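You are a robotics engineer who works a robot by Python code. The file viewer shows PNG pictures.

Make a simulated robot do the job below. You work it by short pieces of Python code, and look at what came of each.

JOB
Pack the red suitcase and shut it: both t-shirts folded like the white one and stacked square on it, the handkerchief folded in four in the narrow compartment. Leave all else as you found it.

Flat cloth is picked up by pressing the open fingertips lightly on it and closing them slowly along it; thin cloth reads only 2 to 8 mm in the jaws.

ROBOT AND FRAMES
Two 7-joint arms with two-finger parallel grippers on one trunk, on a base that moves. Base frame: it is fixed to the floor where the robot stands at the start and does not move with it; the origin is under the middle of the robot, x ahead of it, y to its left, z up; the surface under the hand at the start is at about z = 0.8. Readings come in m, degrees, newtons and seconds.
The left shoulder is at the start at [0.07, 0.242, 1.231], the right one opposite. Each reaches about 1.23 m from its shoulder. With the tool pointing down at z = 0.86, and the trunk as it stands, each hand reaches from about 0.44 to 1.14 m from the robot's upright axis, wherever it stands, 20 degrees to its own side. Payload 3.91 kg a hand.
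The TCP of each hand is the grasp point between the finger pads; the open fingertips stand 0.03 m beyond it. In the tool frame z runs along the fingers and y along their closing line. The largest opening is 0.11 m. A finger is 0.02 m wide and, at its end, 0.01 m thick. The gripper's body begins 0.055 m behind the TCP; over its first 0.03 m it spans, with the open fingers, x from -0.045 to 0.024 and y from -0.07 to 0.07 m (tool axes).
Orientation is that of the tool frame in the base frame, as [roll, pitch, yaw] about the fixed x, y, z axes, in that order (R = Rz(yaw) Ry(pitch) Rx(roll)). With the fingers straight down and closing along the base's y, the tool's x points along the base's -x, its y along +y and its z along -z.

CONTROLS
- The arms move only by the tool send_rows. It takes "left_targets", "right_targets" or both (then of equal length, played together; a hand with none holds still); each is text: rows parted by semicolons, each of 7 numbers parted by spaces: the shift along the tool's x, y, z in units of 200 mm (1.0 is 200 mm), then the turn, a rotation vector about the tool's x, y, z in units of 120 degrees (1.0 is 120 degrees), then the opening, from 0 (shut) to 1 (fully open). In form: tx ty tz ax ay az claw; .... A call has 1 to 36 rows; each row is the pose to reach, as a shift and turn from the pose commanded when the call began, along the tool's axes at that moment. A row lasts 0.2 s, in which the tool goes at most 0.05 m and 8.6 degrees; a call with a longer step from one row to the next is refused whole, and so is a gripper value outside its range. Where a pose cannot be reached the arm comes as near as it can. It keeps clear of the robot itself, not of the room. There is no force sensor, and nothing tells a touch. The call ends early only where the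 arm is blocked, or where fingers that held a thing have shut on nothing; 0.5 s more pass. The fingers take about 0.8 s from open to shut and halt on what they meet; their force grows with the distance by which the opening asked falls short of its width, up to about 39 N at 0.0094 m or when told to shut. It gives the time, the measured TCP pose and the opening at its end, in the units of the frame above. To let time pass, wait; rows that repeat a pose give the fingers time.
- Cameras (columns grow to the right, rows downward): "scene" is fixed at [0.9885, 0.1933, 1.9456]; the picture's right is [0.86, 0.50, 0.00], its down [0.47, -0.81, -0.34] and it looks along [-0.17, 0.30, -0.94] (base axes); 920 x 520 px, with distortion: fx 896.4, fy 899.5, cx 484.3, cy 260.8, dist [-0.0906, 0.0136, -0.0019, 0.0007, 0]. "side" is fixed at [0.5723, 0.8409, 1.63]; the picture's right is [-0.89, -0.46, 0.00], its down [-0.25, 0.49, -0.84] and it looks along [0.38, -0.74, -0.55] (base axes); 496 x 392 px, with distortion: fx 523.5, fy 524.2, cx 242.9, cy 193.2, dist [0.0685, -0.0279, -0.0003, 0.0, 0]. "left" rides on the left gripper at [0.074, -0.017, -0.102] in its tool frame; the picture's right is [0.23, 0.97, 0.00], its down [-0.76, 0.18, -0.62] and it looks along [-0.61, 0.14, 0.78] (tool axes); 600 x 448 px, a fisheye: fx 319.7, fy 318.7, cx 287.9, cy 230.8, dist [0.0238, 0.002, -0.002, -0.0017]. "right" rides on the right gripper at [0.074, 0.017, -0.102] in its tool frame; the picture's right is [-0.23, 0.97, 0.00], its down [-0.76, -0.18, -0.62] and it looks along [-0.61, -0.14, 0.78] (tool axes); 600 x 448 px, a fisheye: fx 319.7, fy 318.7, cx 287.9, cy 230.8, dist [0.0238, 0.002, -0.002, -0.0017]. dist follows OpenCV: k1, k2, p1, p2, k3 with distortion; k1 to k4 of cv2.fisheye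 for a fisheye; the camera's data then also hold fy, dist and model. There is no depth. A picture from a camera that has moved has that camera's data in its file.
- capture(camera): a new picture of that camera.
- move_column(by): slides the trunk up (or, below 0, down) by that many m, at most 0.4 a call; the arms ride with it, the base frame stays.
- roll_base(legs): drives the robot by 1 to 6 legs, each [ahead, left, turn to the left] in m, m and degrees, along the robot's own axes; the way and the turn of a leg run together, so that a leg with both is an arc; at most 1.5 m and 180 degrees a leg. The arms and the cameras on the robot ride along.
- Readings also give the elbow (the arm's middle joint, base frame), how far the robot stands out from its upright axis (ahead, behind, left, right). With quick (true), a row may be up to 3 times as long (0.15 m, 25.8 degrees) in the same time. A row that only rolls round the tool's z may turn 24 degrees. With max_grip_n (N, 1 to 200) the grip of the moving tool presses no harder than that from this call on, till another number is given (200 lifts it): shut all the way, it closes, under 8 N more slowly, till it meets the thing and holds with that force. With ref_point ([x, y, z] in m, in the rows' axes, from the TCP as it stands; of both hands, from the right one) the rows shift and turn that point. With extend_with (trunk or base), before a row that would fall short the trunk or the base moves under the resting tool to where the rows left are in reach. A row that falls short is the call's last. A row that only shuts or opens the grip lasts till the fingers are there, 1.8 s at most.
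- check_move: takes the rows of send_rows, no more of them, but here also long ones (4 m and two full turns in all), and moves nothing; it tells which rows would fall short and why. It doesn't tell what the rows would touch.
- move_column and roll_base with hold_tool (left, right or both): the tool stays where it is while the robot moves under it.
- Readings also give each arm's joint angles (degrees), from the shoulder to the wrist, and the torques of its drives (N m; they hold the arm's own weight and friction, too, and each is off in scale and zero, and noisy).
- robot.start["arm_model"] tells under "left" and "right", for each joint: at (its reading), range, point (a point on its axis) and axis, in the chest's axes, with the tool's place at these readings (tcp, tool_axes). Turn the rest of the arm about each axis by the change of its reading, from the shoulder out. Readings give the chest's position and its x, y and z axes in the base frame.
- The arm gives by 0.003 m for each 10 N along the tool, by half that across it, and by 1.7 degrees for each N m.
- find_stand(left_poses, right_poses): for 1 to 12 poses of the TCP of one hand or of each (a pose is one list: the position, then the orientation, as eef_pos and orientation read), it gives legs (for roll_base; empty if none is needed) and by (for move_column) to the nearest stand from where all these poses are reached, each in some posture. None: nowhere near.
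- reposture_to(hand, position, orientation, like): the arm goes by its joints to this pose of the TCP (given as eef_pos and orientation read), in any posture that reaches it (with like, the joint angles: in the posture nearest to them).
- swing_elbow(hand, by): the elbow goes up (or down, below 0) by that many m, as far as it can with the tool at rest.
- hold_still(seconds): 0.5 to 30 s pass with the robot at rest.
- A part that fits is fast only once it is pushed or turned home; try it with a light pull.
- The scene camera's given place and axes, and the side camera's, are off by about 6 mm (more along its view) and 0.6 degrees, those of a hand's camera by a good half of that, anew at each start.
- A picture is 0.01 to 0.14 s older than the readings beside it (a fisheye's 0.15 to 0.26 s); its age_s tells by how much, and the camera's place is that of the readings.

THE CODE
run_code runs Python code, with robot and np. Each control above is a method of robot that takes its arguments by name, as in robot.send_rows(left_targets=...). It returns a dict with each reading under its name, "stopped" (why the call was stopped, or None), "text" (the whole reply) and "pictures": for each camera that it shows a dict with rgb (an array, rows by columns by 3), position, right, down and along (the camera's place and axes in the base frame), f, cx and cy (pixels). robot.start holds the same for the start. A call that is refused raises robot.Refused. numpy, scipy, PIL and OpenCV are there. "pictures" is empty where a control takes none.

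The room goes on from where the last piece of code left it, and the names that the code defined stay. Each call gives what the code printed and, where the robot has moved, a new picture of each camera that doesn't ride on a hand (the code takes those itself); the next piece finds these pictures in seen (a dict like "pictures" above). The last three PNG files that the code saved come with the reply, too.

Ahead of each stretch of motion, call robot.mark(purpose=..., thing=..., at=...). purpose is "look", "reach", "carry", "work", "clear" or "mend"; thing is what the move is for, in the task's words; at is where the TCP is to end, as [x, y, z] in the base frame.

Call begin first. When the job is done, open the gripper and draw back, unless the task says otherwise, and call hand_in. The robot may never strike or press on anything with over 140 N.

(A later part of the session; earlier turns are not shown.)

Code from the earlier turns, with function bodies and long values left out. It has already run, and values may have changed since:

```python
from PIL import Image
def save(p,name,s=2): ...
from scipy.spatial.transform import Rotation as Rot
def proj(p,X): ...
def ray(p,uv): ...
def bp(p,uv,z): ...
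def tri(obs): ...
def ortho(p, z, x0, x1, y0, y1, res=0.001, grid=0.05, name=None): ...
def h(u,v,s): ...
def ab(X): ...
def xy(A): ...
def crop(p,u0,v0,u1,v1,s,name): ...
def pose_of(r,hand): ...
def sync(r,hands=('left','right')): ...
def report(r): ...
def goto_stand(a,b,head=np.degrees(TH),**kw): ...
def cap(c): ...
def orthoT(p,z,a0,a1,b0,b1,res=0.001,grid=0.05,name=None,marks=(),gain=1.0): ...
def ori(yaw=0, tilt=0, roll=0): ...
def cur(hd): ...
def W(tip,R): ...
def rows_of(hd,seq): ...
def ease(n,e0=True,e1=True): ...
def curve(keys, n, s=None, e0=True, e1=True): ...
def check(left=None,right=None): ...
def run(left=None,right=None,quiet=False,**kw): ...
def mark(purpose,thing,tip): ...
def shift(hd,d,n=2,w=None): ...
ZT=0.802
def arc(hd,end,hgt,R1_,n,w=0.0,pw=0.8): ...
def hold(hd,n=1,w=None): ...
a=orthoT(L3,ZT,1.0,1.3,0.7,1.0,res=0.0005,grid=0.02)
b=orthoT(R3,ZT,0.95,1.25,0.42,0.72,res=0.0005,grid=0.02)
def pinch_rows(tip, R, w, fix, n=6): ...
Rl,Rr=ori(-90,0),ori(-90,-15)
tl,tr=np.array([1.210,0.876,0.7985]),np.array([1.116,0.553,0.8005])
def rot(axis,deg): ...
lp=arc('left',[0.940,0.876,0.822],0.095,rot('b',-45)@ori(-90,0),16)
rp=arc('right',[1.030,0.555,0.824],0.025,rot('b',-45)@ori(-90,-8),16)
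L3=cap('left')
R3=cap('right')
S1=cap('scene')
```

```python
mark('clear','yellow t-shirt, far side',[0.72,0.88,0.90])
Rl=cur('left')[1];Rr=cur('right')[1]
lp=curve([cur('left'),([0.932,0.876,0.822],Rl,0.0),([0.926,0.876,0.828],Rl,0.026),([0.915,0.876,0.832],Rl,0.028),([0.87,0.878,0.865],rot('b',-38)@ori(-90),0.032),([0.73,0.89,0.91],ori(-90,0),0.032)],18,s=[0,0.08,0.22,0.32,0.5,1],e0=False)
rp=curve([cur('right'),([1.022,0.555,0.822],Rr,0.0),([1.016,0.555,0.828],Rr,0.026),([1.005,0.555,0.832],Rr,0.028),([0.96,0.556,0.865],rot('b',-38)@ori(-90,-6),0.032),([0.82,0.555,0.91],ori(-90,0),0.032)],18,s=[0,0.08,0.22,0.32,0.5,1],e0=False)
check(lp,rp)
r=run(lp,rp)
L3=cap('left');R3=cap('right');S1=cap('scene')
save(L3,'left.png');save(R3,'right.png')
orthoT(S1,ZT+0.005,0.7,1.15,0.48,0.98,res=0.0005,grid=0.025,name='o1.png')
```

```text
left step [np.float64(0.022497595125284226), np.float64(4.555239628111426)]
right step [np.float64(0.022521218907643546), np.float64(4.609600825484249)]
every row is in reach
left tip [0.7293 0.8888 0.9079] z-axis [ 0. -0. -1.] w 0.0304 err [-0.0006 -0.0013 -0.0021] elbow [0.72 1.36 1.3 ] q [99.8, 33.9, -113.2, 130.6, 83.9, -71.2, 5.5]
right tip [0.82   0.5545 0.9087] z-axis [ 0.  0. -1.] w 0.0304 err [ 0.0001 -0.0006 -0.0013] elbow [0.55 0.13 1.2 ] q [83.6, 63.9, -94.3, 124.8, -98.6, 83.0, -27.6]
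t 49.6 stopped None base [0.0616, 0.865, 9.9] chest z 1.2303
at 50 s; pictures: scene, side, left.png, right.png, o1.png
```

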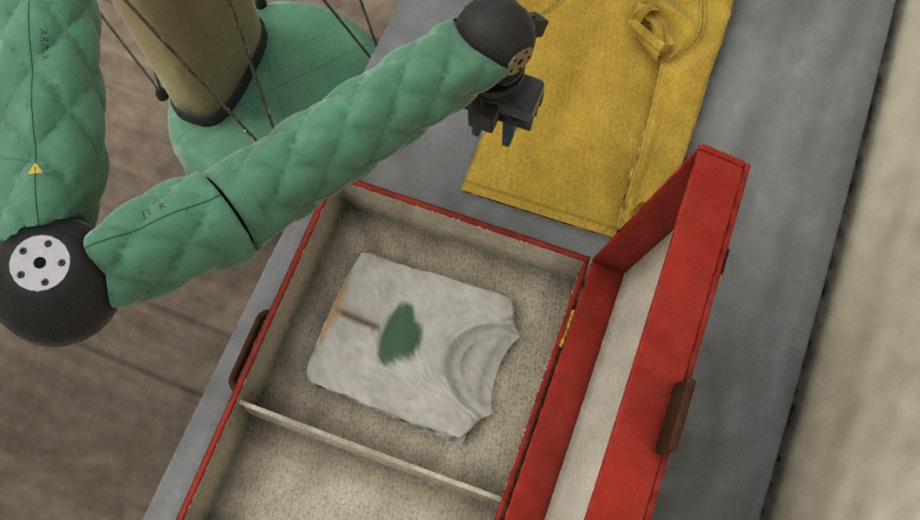

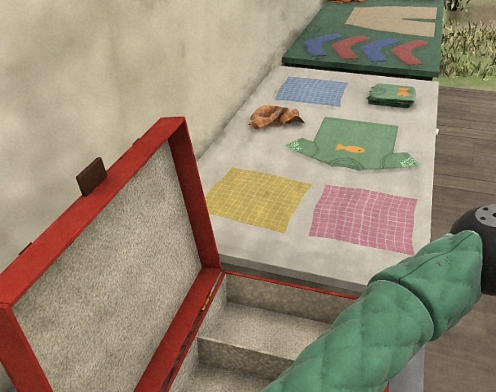

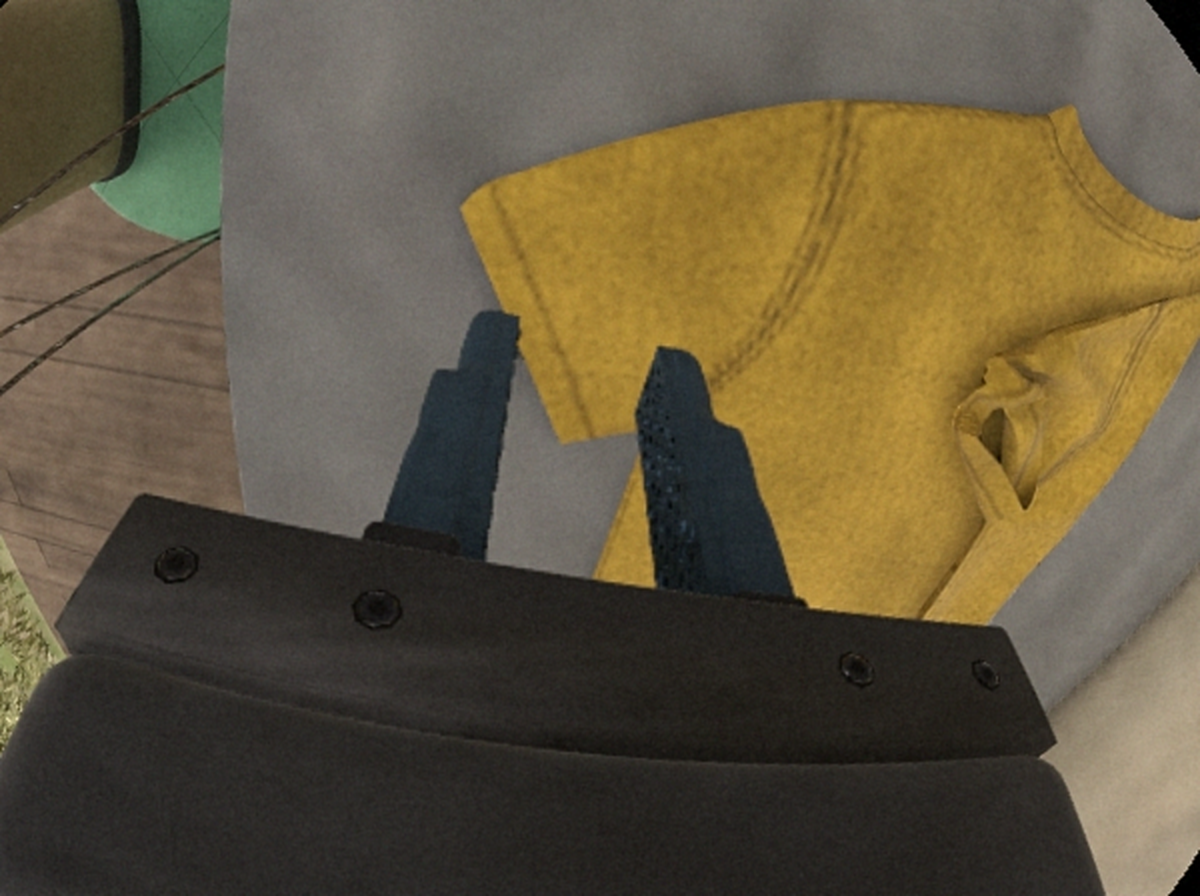

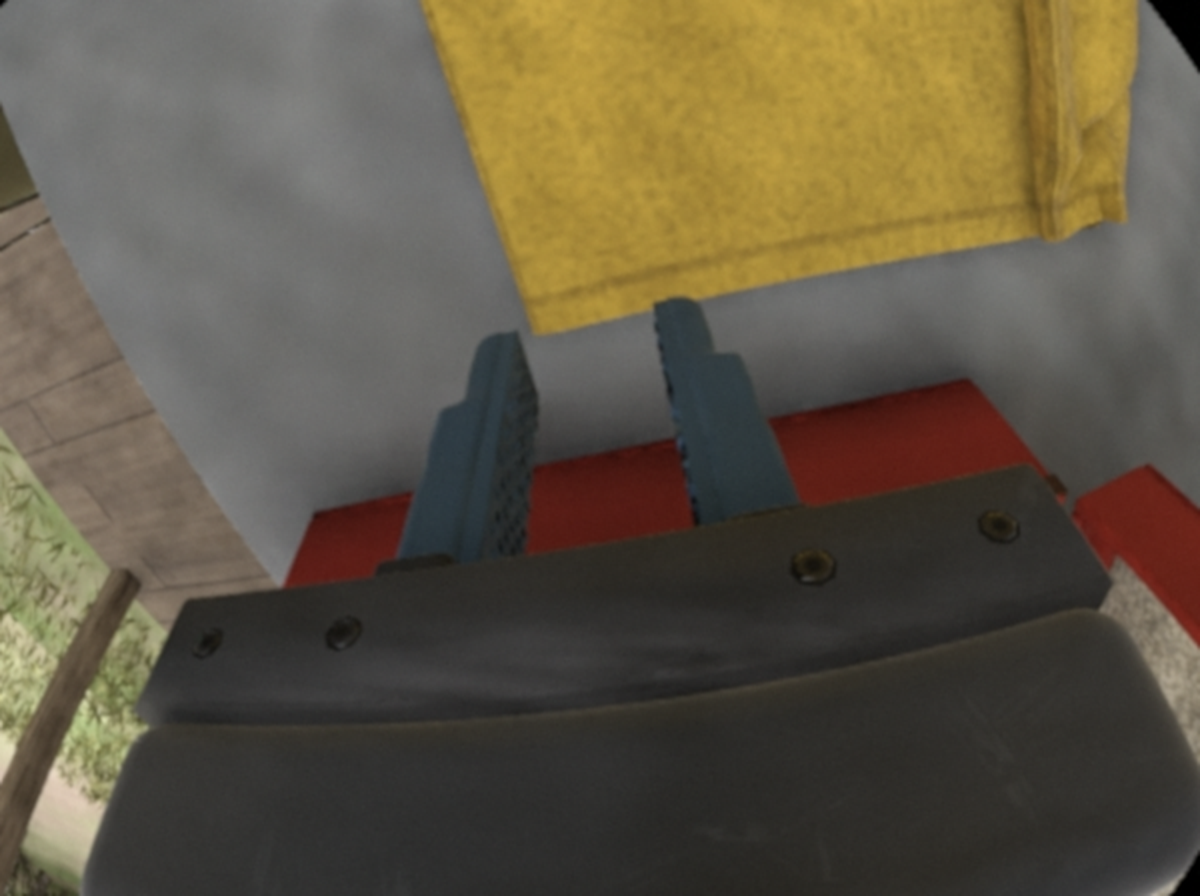

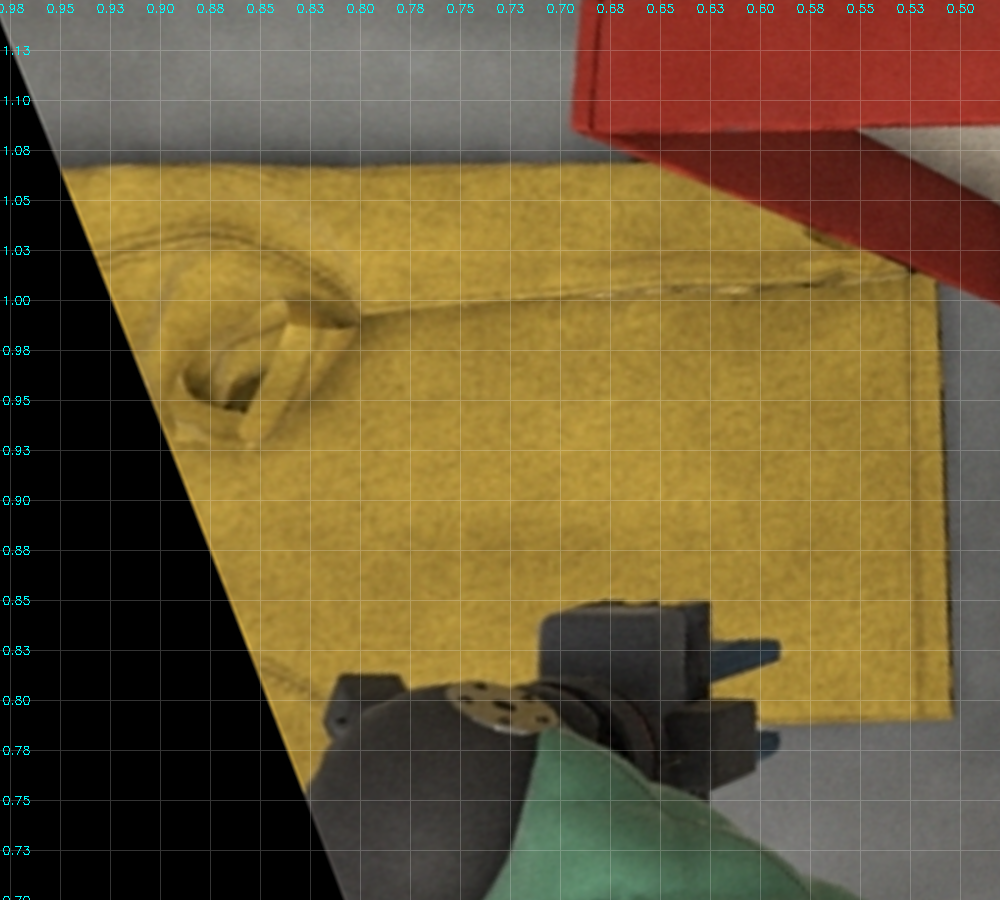

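```python
crop(L3,440,30,600,320,4,'c1.png')
a=orthoT(L3,ZT,0.62,1.12,0.7,1.08,res=0.0006,grid=0.025)
b=orthoT(R3,ZT,0.62,1.12,0.42,0.72,res=0.0006,grid=0.025)
Image.fromarray(np.hstack([a,b])).save('o2.png')
crop(R3,440,0,600,160,6,'c2.png')
```

```text
at 50 s; pictures: c1.png, o2.png, c2.png
```

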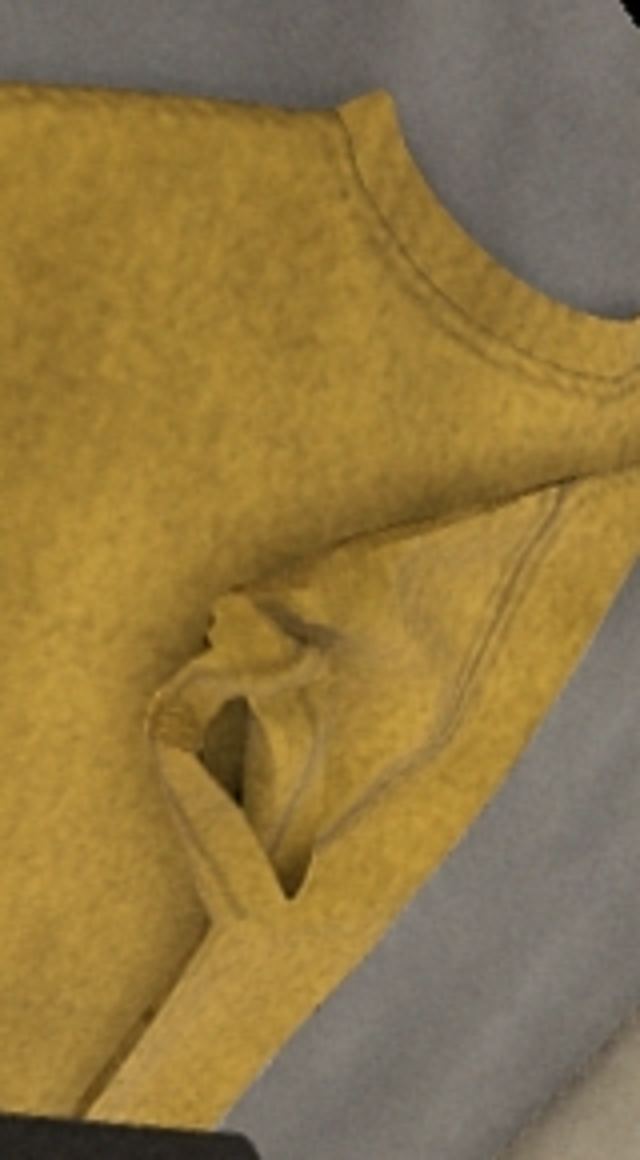

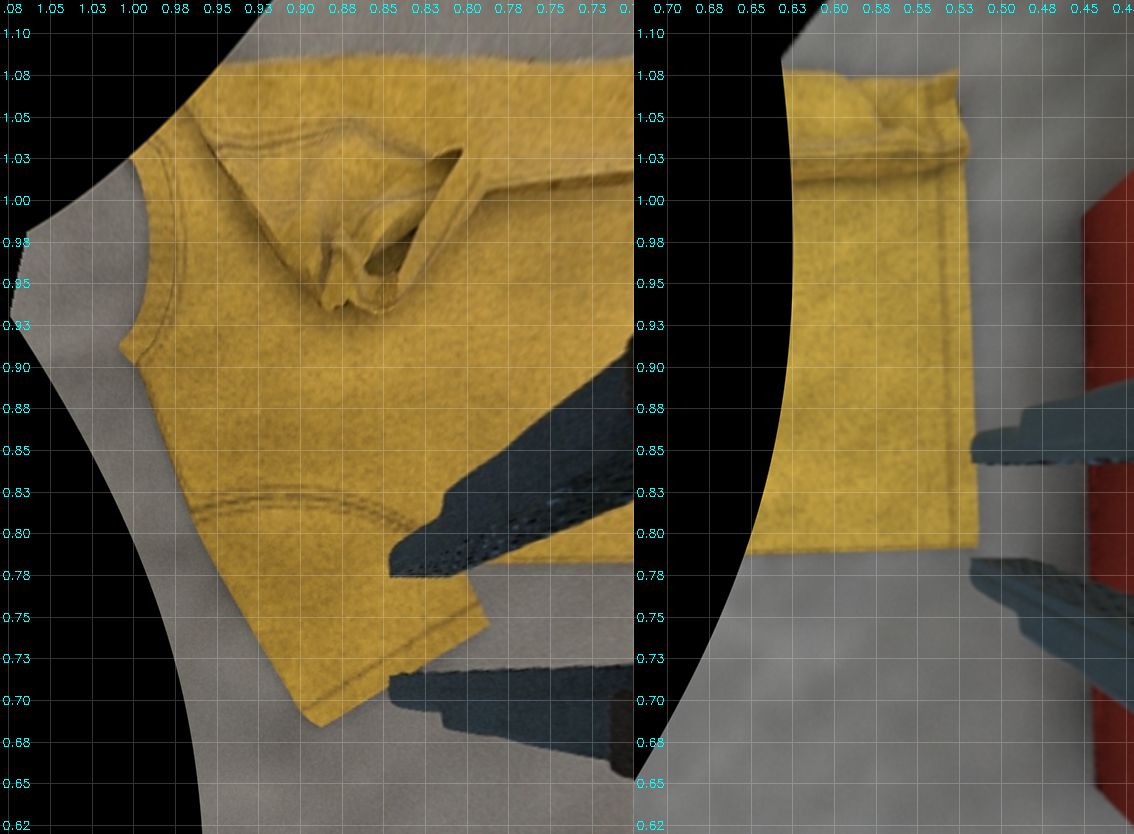

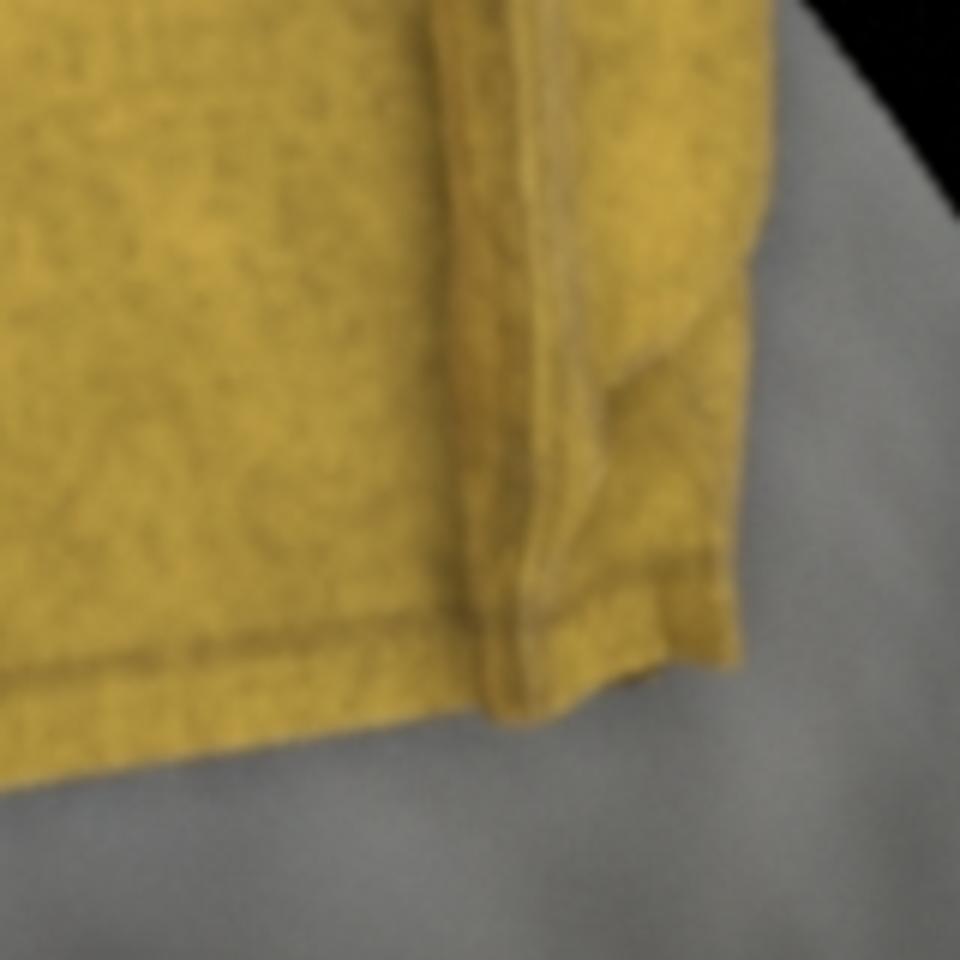

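```python
Rl,Rr=ori(-90,0),ori(-90,-15)
tl,tr=np.array([0.706,0.884,0.7985]),np.array([0.809,0.530,0.8005])
mark('reach','yellow t-shirt, near sleeve and hem corner',tl)
lp=curve([cur('left'),(tl+[0.002,0,0.025],Rl,0.028),(tl,Rl,0.028)],7)+[(tl,Rl,0.028)]+pinch_rows(tl,Rl,0.028,[0.8,0,0])
rp=curve([cur('right'),(tr+[0.001,0.003,0.025],Rr,0.028),(tr,Rr,0.028)],7)+[(tr,Rr,0.028)]+pinch_rows(tr,Rr,0.028,[0.8,0,0])
check(lp,rp)
r=run(lp,rp)
L3=cap('left');R3=cap('right')
save(L3,'left.png',1.5);save(R3,'right.png',1.5)
```

```text
left step [np.float64(0.02031711845991864), np.float64(1.2708800713470605e-14)]
right step [np.float64(0.020054106378272846), np.float64(3.434667590155159)]
every row is in reach
left tip [0.7141 0.8827 0.8017] z-axis [ 0. -0. -1.] w 0.0023 err [-0.0018 -0.0015  0.0038] elbow [0.74 1.34 1.23] q [91.8, 30.9, -118.8, 127.5, 72.8, -67.0, 9.0]
right tip [0.8184 0.5301 0.8042] z-axis [ 0.   -0.25 -0.97] w 0.0031 err [-0.0006 -0.0001  0.0043] elbow [0.59 0.16 1.16] q [79.0, 58.1, -102.3, 120.7, -112.9, 88.1, -22.8]
t 52.7 stopped None base [0.0616, 0.865, 9.9] chest z 1.2309
at 53 s; pictures: scene, side, left.png, right.png
```

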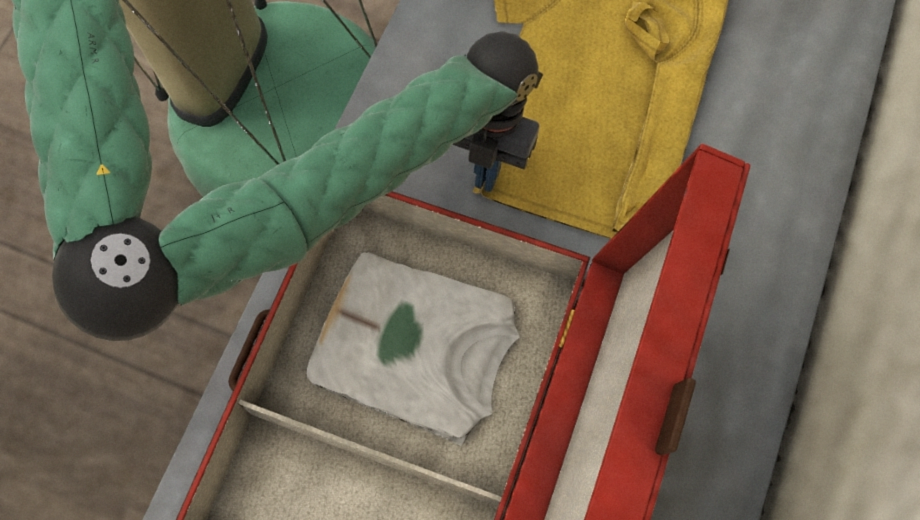

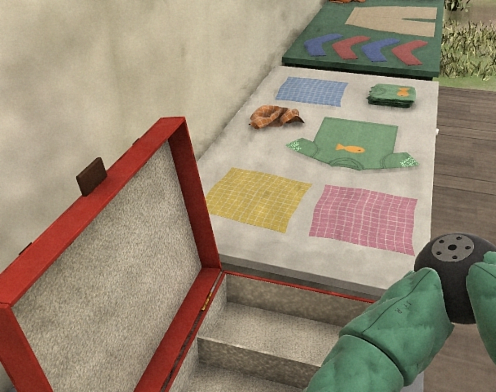

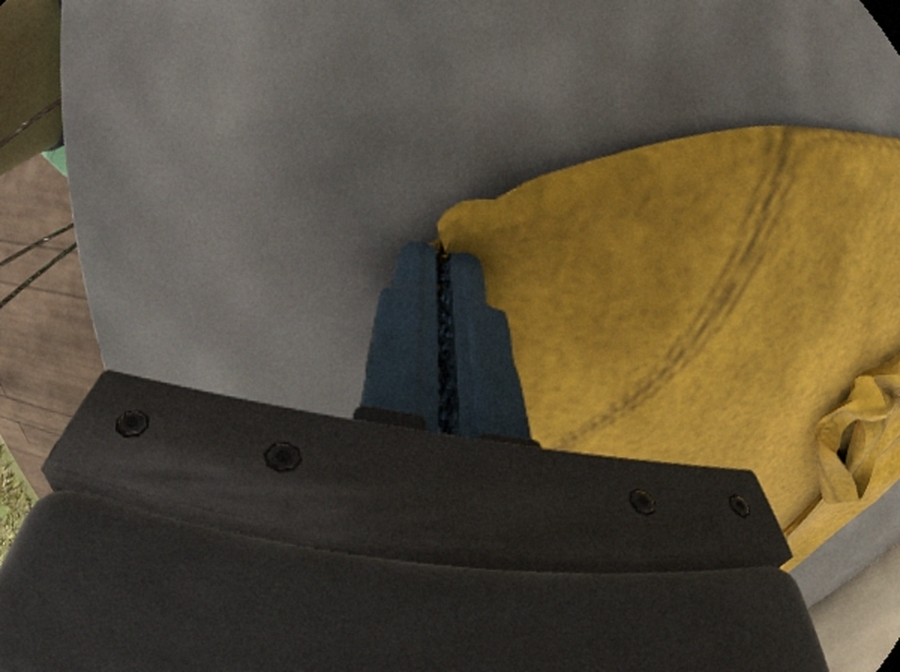

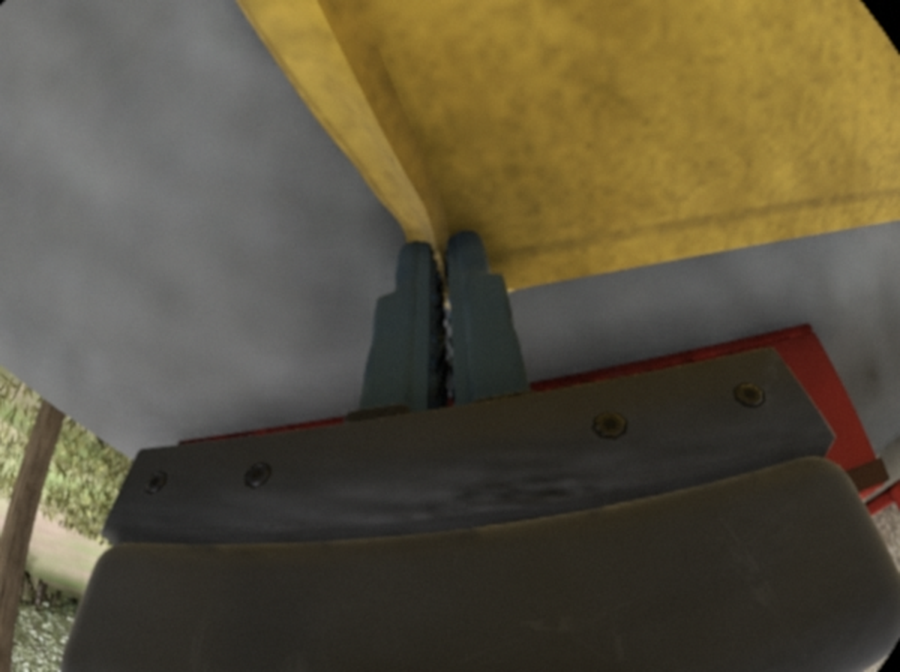

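```python
mark('work','yellow t-shirt, fold near side in',[1.0,0.884,0.83])
lp=arc('left',[1.000,0.884,0.833],0.105,rot('b',45)@ori(-90,0),16)
rp=arc('right',[0.908,0.533,0.824],0.028,rot('b',45)@ori(-90,-22),16)
check(lp,rp)
r=run(lp,rp)
L3=cap('left');R3=cap('right');S1=cap('scene')
save(L3,'left.png',1.5);save(R3,'right.png',1.5)
orthoT(S1,ZT+0.005,0.7,1.15,0.48,0.98,res=0.0005,grid=0.025,name='o1.png')
```

```text
left step [np.float64(0.03426515719200977), np.float64(3.5046386718750004)]
right step [np.float64(0.011965581454727613), np.float64(3.5446096367410407)]
every row is in reach
left tip [0.9996 0.8834 0.8313] z-axis [-0.7  -0.   -0.71] w 0.0023 err [-0.0003 -0.0006 -0.0016] elbow [0.79 1.2  1.17] q [84.7, 15.2, -108.6, 62.3, 125.9, -101.8, -46.0]
right tip [0.9083 0.5319 0.8226] z-axis [-0.65 -0.37 -0.66] w 0.0023 err [ 0.0005 -0.0011 -0.0014] elbow [0.72 0.3  1.21] q [90.1, 37.3, -118.1, 86.6, -73.0, 108.1, -51.3]
t 56.4 stopped None base [0.0616, 0.865, 9.9] chest z 1.2275
at 57 s; pictures: scene, side, left.png, right.png, o1.png
```

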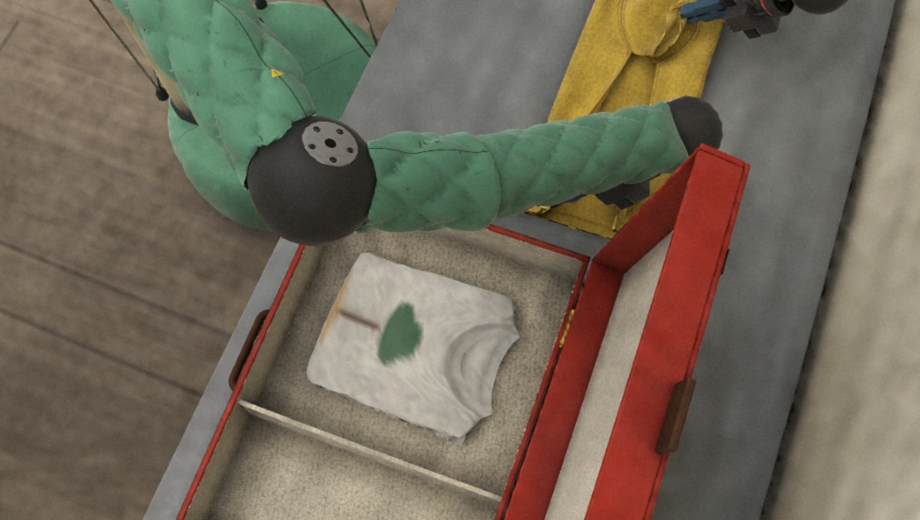

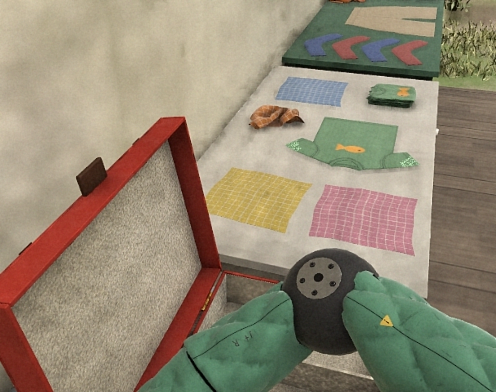

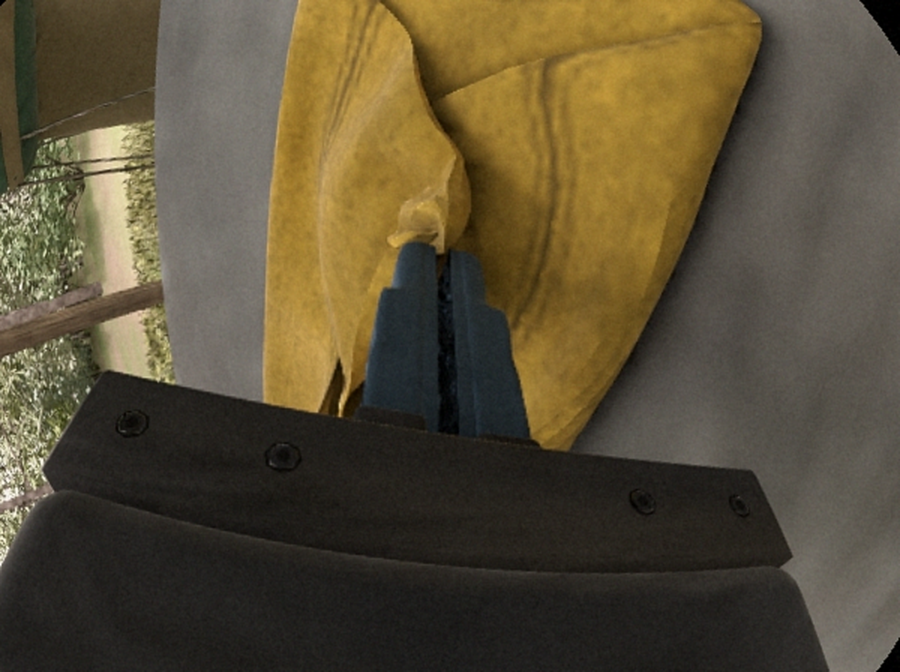

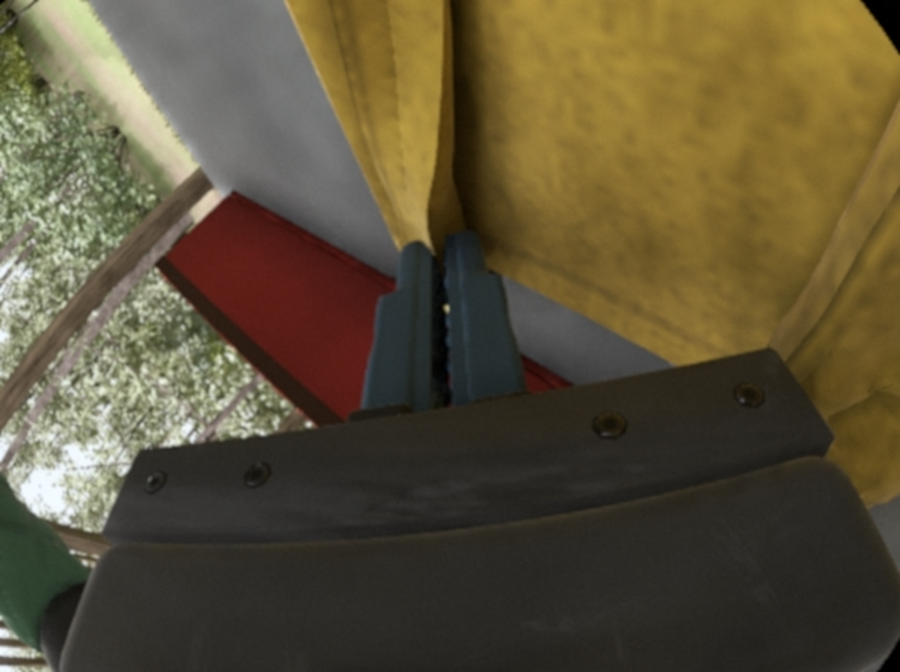

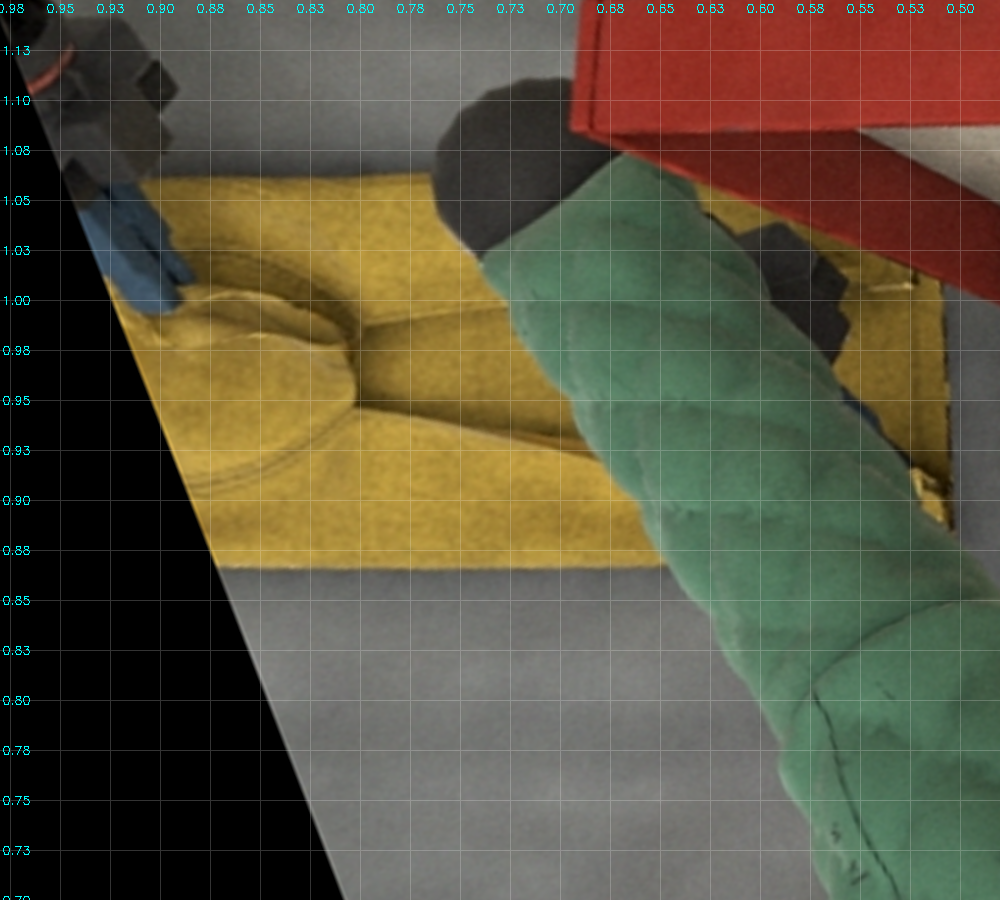

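```python
mark('clear','yellow t-shirt, near side',[1.04,0.76,0.95])
Rl=cur('left')[1];Rr=cur('right')[1]
lp=curve([cur('left'),([1.005,0.884,0.830],Rl,0.0),([1.012,0.884,0.835],Rl,0.022),([1.022,0.884,0.840],Rl,0.024),([1.05,0.875,0.875],rot('b',32)@ori(-90),0.032),([1.05,0.76,0.96],ori(-135,-5),0.034)],18,s=[0,0.07,0.2,0.28,0.46,1],e0=False)
rp=curve([cur('right'),([0.914,0.534,0.821],Rr,0.0),([0.920,0.535,0.826],Rr,0.022),([0.929,0.538,0.830],Rr,0.024),([0.945,0.555,0.86],rot('b',30)@ori(-90,-18),0.032),([0.90,0.57,0.92],rot('b',-8)@ori(-125,0),0.034)],18,s=[0,0.07,0.2,0.28,0.46,1],e0=False)
check(lp,rp)
r=run(lp,rp)
L3=cap('left');R3=cap('right');S1=cap('scene')
save(L3,'left.png',1.5);save(R3,'right.png',1.5)
a=orthoT(S1,ZT+0.005,0.8,1.15,0.45,1.05,res=0.0007,grid=0.025)
b=orthoT(R3,ZT+0.005,0.8,1.15,0.45,1.05,res=0.0007,grid=0.025)
Image.fromarray(np.vstack([a,b])).save('o1.png')
```

```text
left step [np.float64(0.01972000118893983), np.float64(6.213819108795844)]
right step [np.float64(0.016896968725203892), np.float64(6.680740867014998)]
every row is in reach
left tip [1.0499 0.7596 0.9583] z-axis [-0.06 -0.06 -1.  ] w 0.0331 err [-0.0001 -0.0005 -0.0017] elbow [0.79 1.2  1.27] q [95.2, 15.0, -102.9, 79.8, 101.3, -77.6, -72.9]
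right tip [0.8999 0.5691 0.9181] z-axis [ 0.14  0.   -0.99] w 0.0324 err [-0.     -0.001  -0.0019] elbow [0.59 0.17 1.27] q [98.3, 57.8, -110.5, 118.9, -100.8, 72.1, 8.6]
t 60.6 stopped None base [0.0616, 0.8651, 9.9] chest z 1.2323
at 61 s; pictures: scene, side, left.png, right.png, o1.png
```

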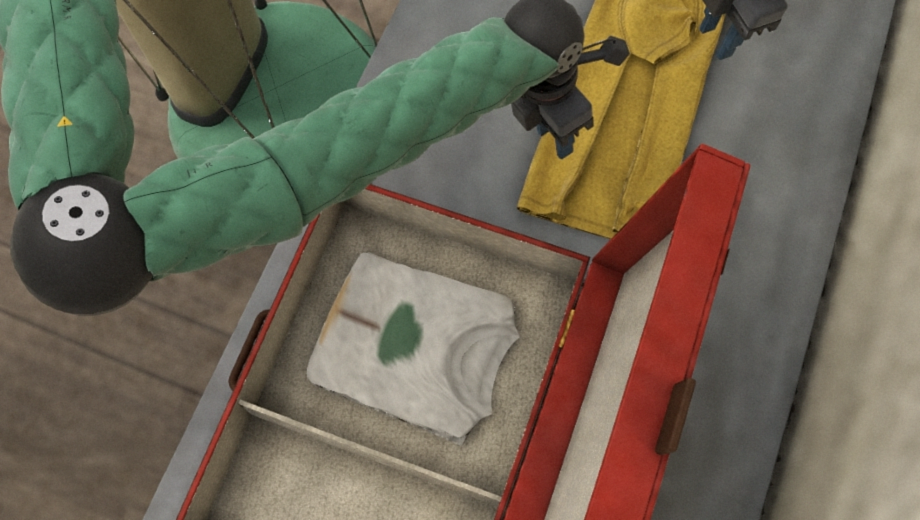

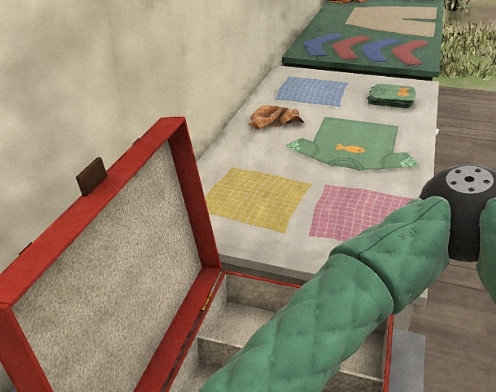

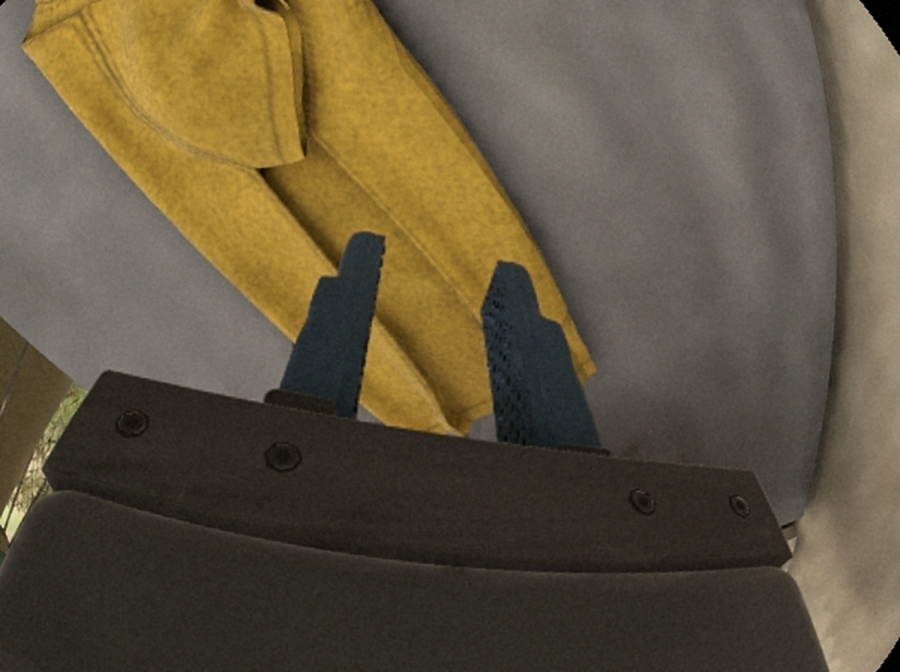

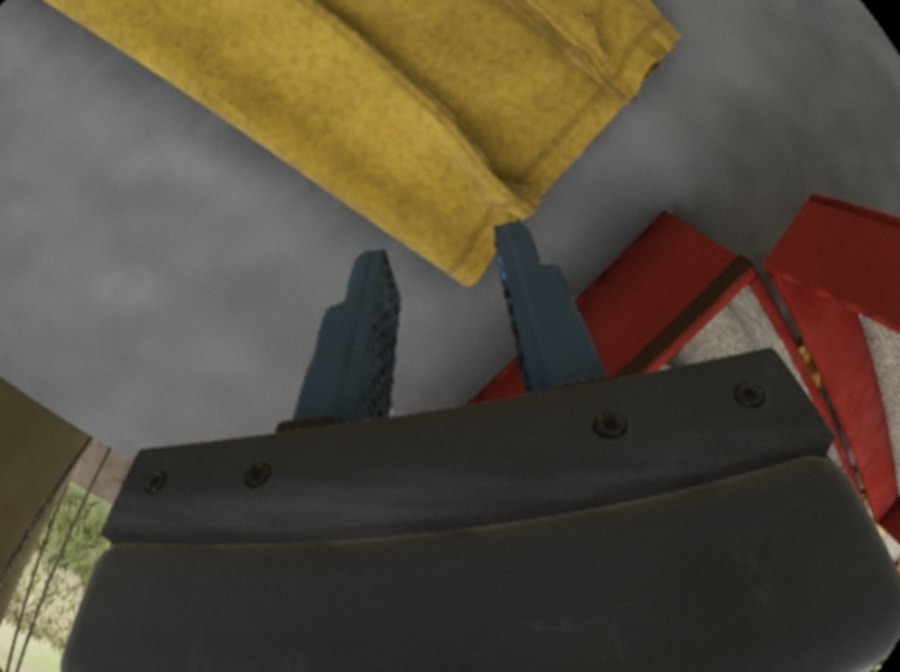

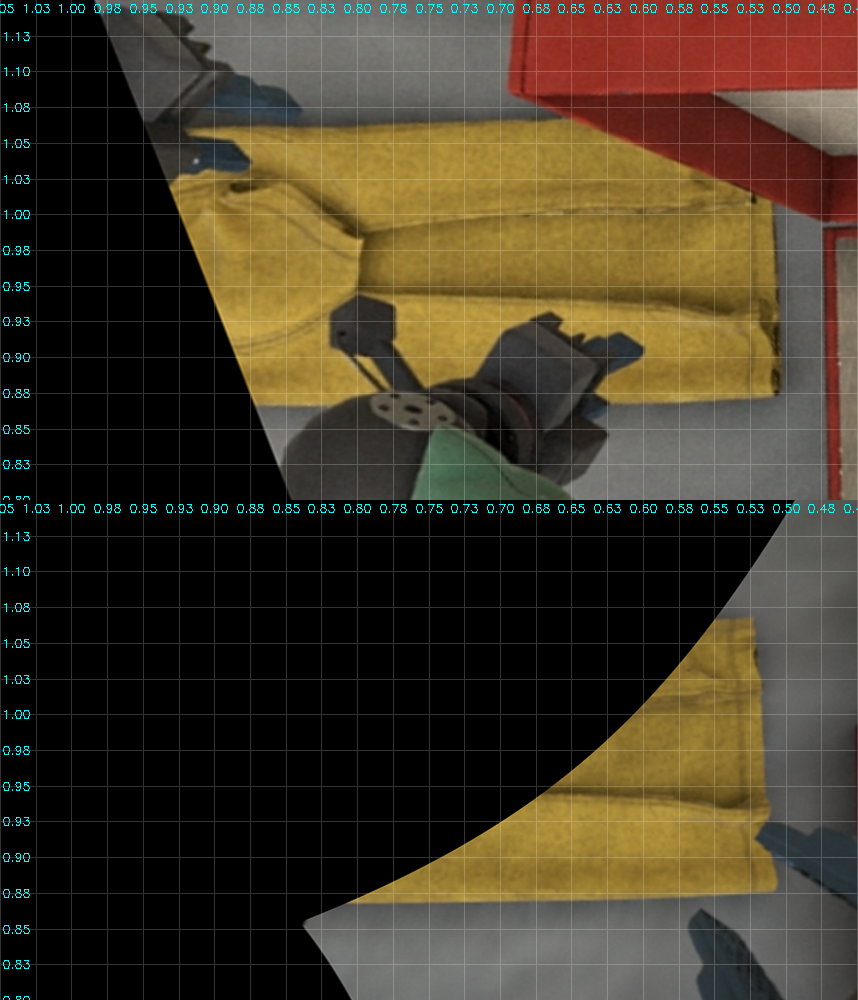

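```python
Rl,Rr=ori(-180,-10),ori(-180,15)
tl,tr=np.array([1.038,0.541,0.8005]),np.array([0.902,0.531,0.8015])
mark('reach','yellow t-shirt, hem corners',tl)
w=0.034
lp=curve([cur('left'),(tl+[0.003,0.045,0.075],ori(-172,-9),w),(tl+[0,0.002,0.02],Rl,w),(tl,Rl,w)],13,e0=False)+[(tl,Rl,w)]+pinch_rows(tl,Rl,w,[0,0.8,0])
rp=curve([cur('right'),(tr+[-0.003,0.015,0.06],ori(-170,13),w),(tr+[0,0.002,0.02],Rr,w),(tr,Rr,w)],13,e0=False)+[(tr,Rr,w)]+pinch_rows(tr,Rr,w,[0,0.8,0])
c=check(lp,rp)
if 'every row' in c['text']:
    r=run(lp,rp)
    L3=cap('left');R3=cap('right')
    save(L3,'left.png',1.5);save(R3,'right.png',1.5)
```

```text
left step [np.float64(0.02863012929769373), np.float64(5.2186467159620715)]
right step [np.float64(0.01557422557775955), np.float64(5.841679076002541)]
every row is in reach
left tip [1.0384 0.5505 0.8043] z-axis [-0.17 -0.   -0.99] w 0.0039 err [ 0.0007 -0.0027  0.0045] elbow [0.78 0.95 1.15] q [81.7, -11.3, -103.0, 47.2, 99.9, -80.7, -123.2]
right tip [0.9031 0.5414 0.8063] z-axis [ 0.27 -0.   -0.96] w 0.0031 err [ 0.0011 -0.0017  0.0053] elbow [0.58 0.16 1.2 ] q [86.6, 59.5, -110.4, 117.4, -118.7, 63.8, 67.7]
t 65.0 stopped None base [0.0616, 0.865, 9.9] chest z 1.2315
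at 65 s; pictures: scene, side, left.png, right.png
```

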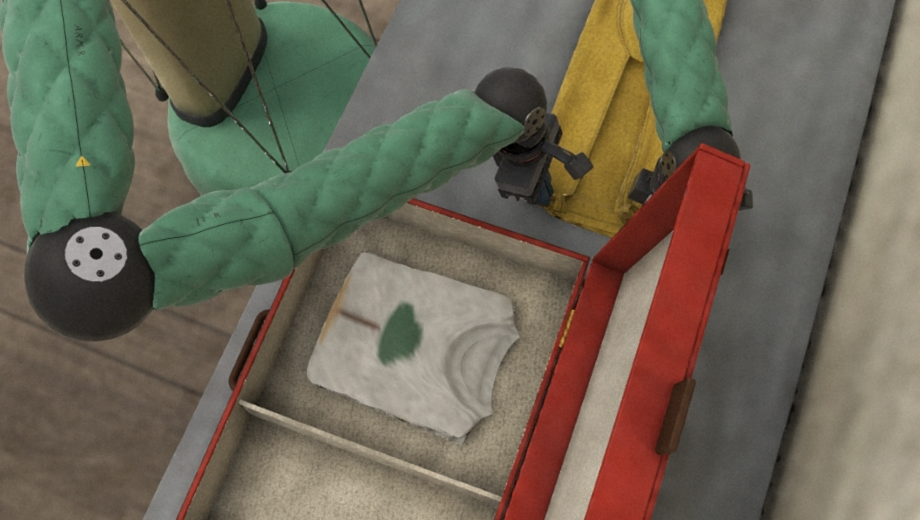

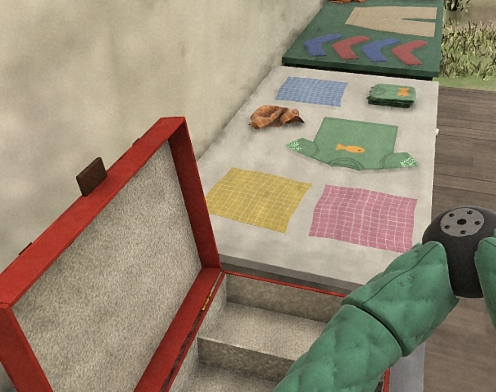

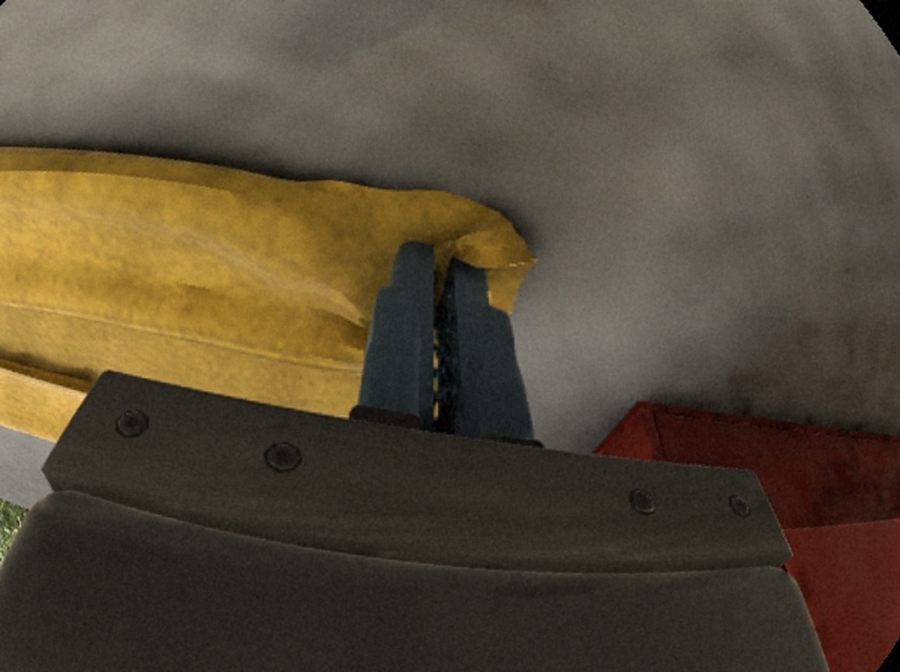

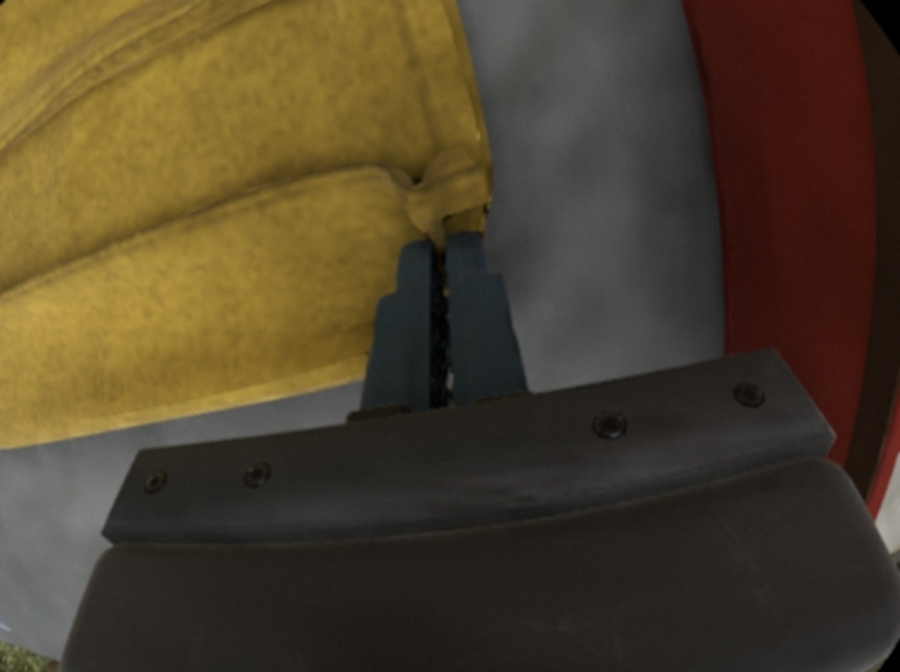

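```python
mark('work','yellow t-shirt, fold in half',[1.035,0.958,0.835])
LP=arc('left',[1.033,0.958,0.836],0.15,rot('a',-28)@ori(-180,-10),24)
RP=arc('right',[0.896,0.964,0.836],0.15,rot('a',-28)@ori(-180,15),24)
c=check(LP,RP)
r=run(LP[:4],RP[:4])
L3=cap('left');R3=cap('right');S1=cap('scene')
save(L3,'left.png',1.5);save(R3,'right.png',1.5);crop(S1,480,60,720,260,4.5,'c1.png')
```

```text
left step [np.float64(0.03159789927270857), np.float64(1.4563078703703722)]
right step [np.float64(0.032770362879088764), np.float64(1.456307870370372)]
every row is in reach
left tip [1.0379 0.5734 0.8556] z-axis [-0.17 -0.06 -0.98] w 0.0035 err [ 0.0003 -0.0011 -0.0016] elbow [0.8  1.   1.18] q [85.3, -5.5, -101.0, 56.5, 102.1, -80.0, -120.9]
right tip [0.9016 0.5638 0.857 ] z-axis [ 0.26 -0.06 -0.96] w 0.0027 err [ 0.0002 -0.0015 -0.0011] elbow [0.6  0.17 1.23] q [91.3, 57.6, -109.8, 120.3, -115.7, 70.8, 69.3]
t 66.5 stopped None base [0.0616, 0.865, 9.9] chest z 1.2298
at 67 s; pictures: scene, side, left.png, right.png, c1.png
```

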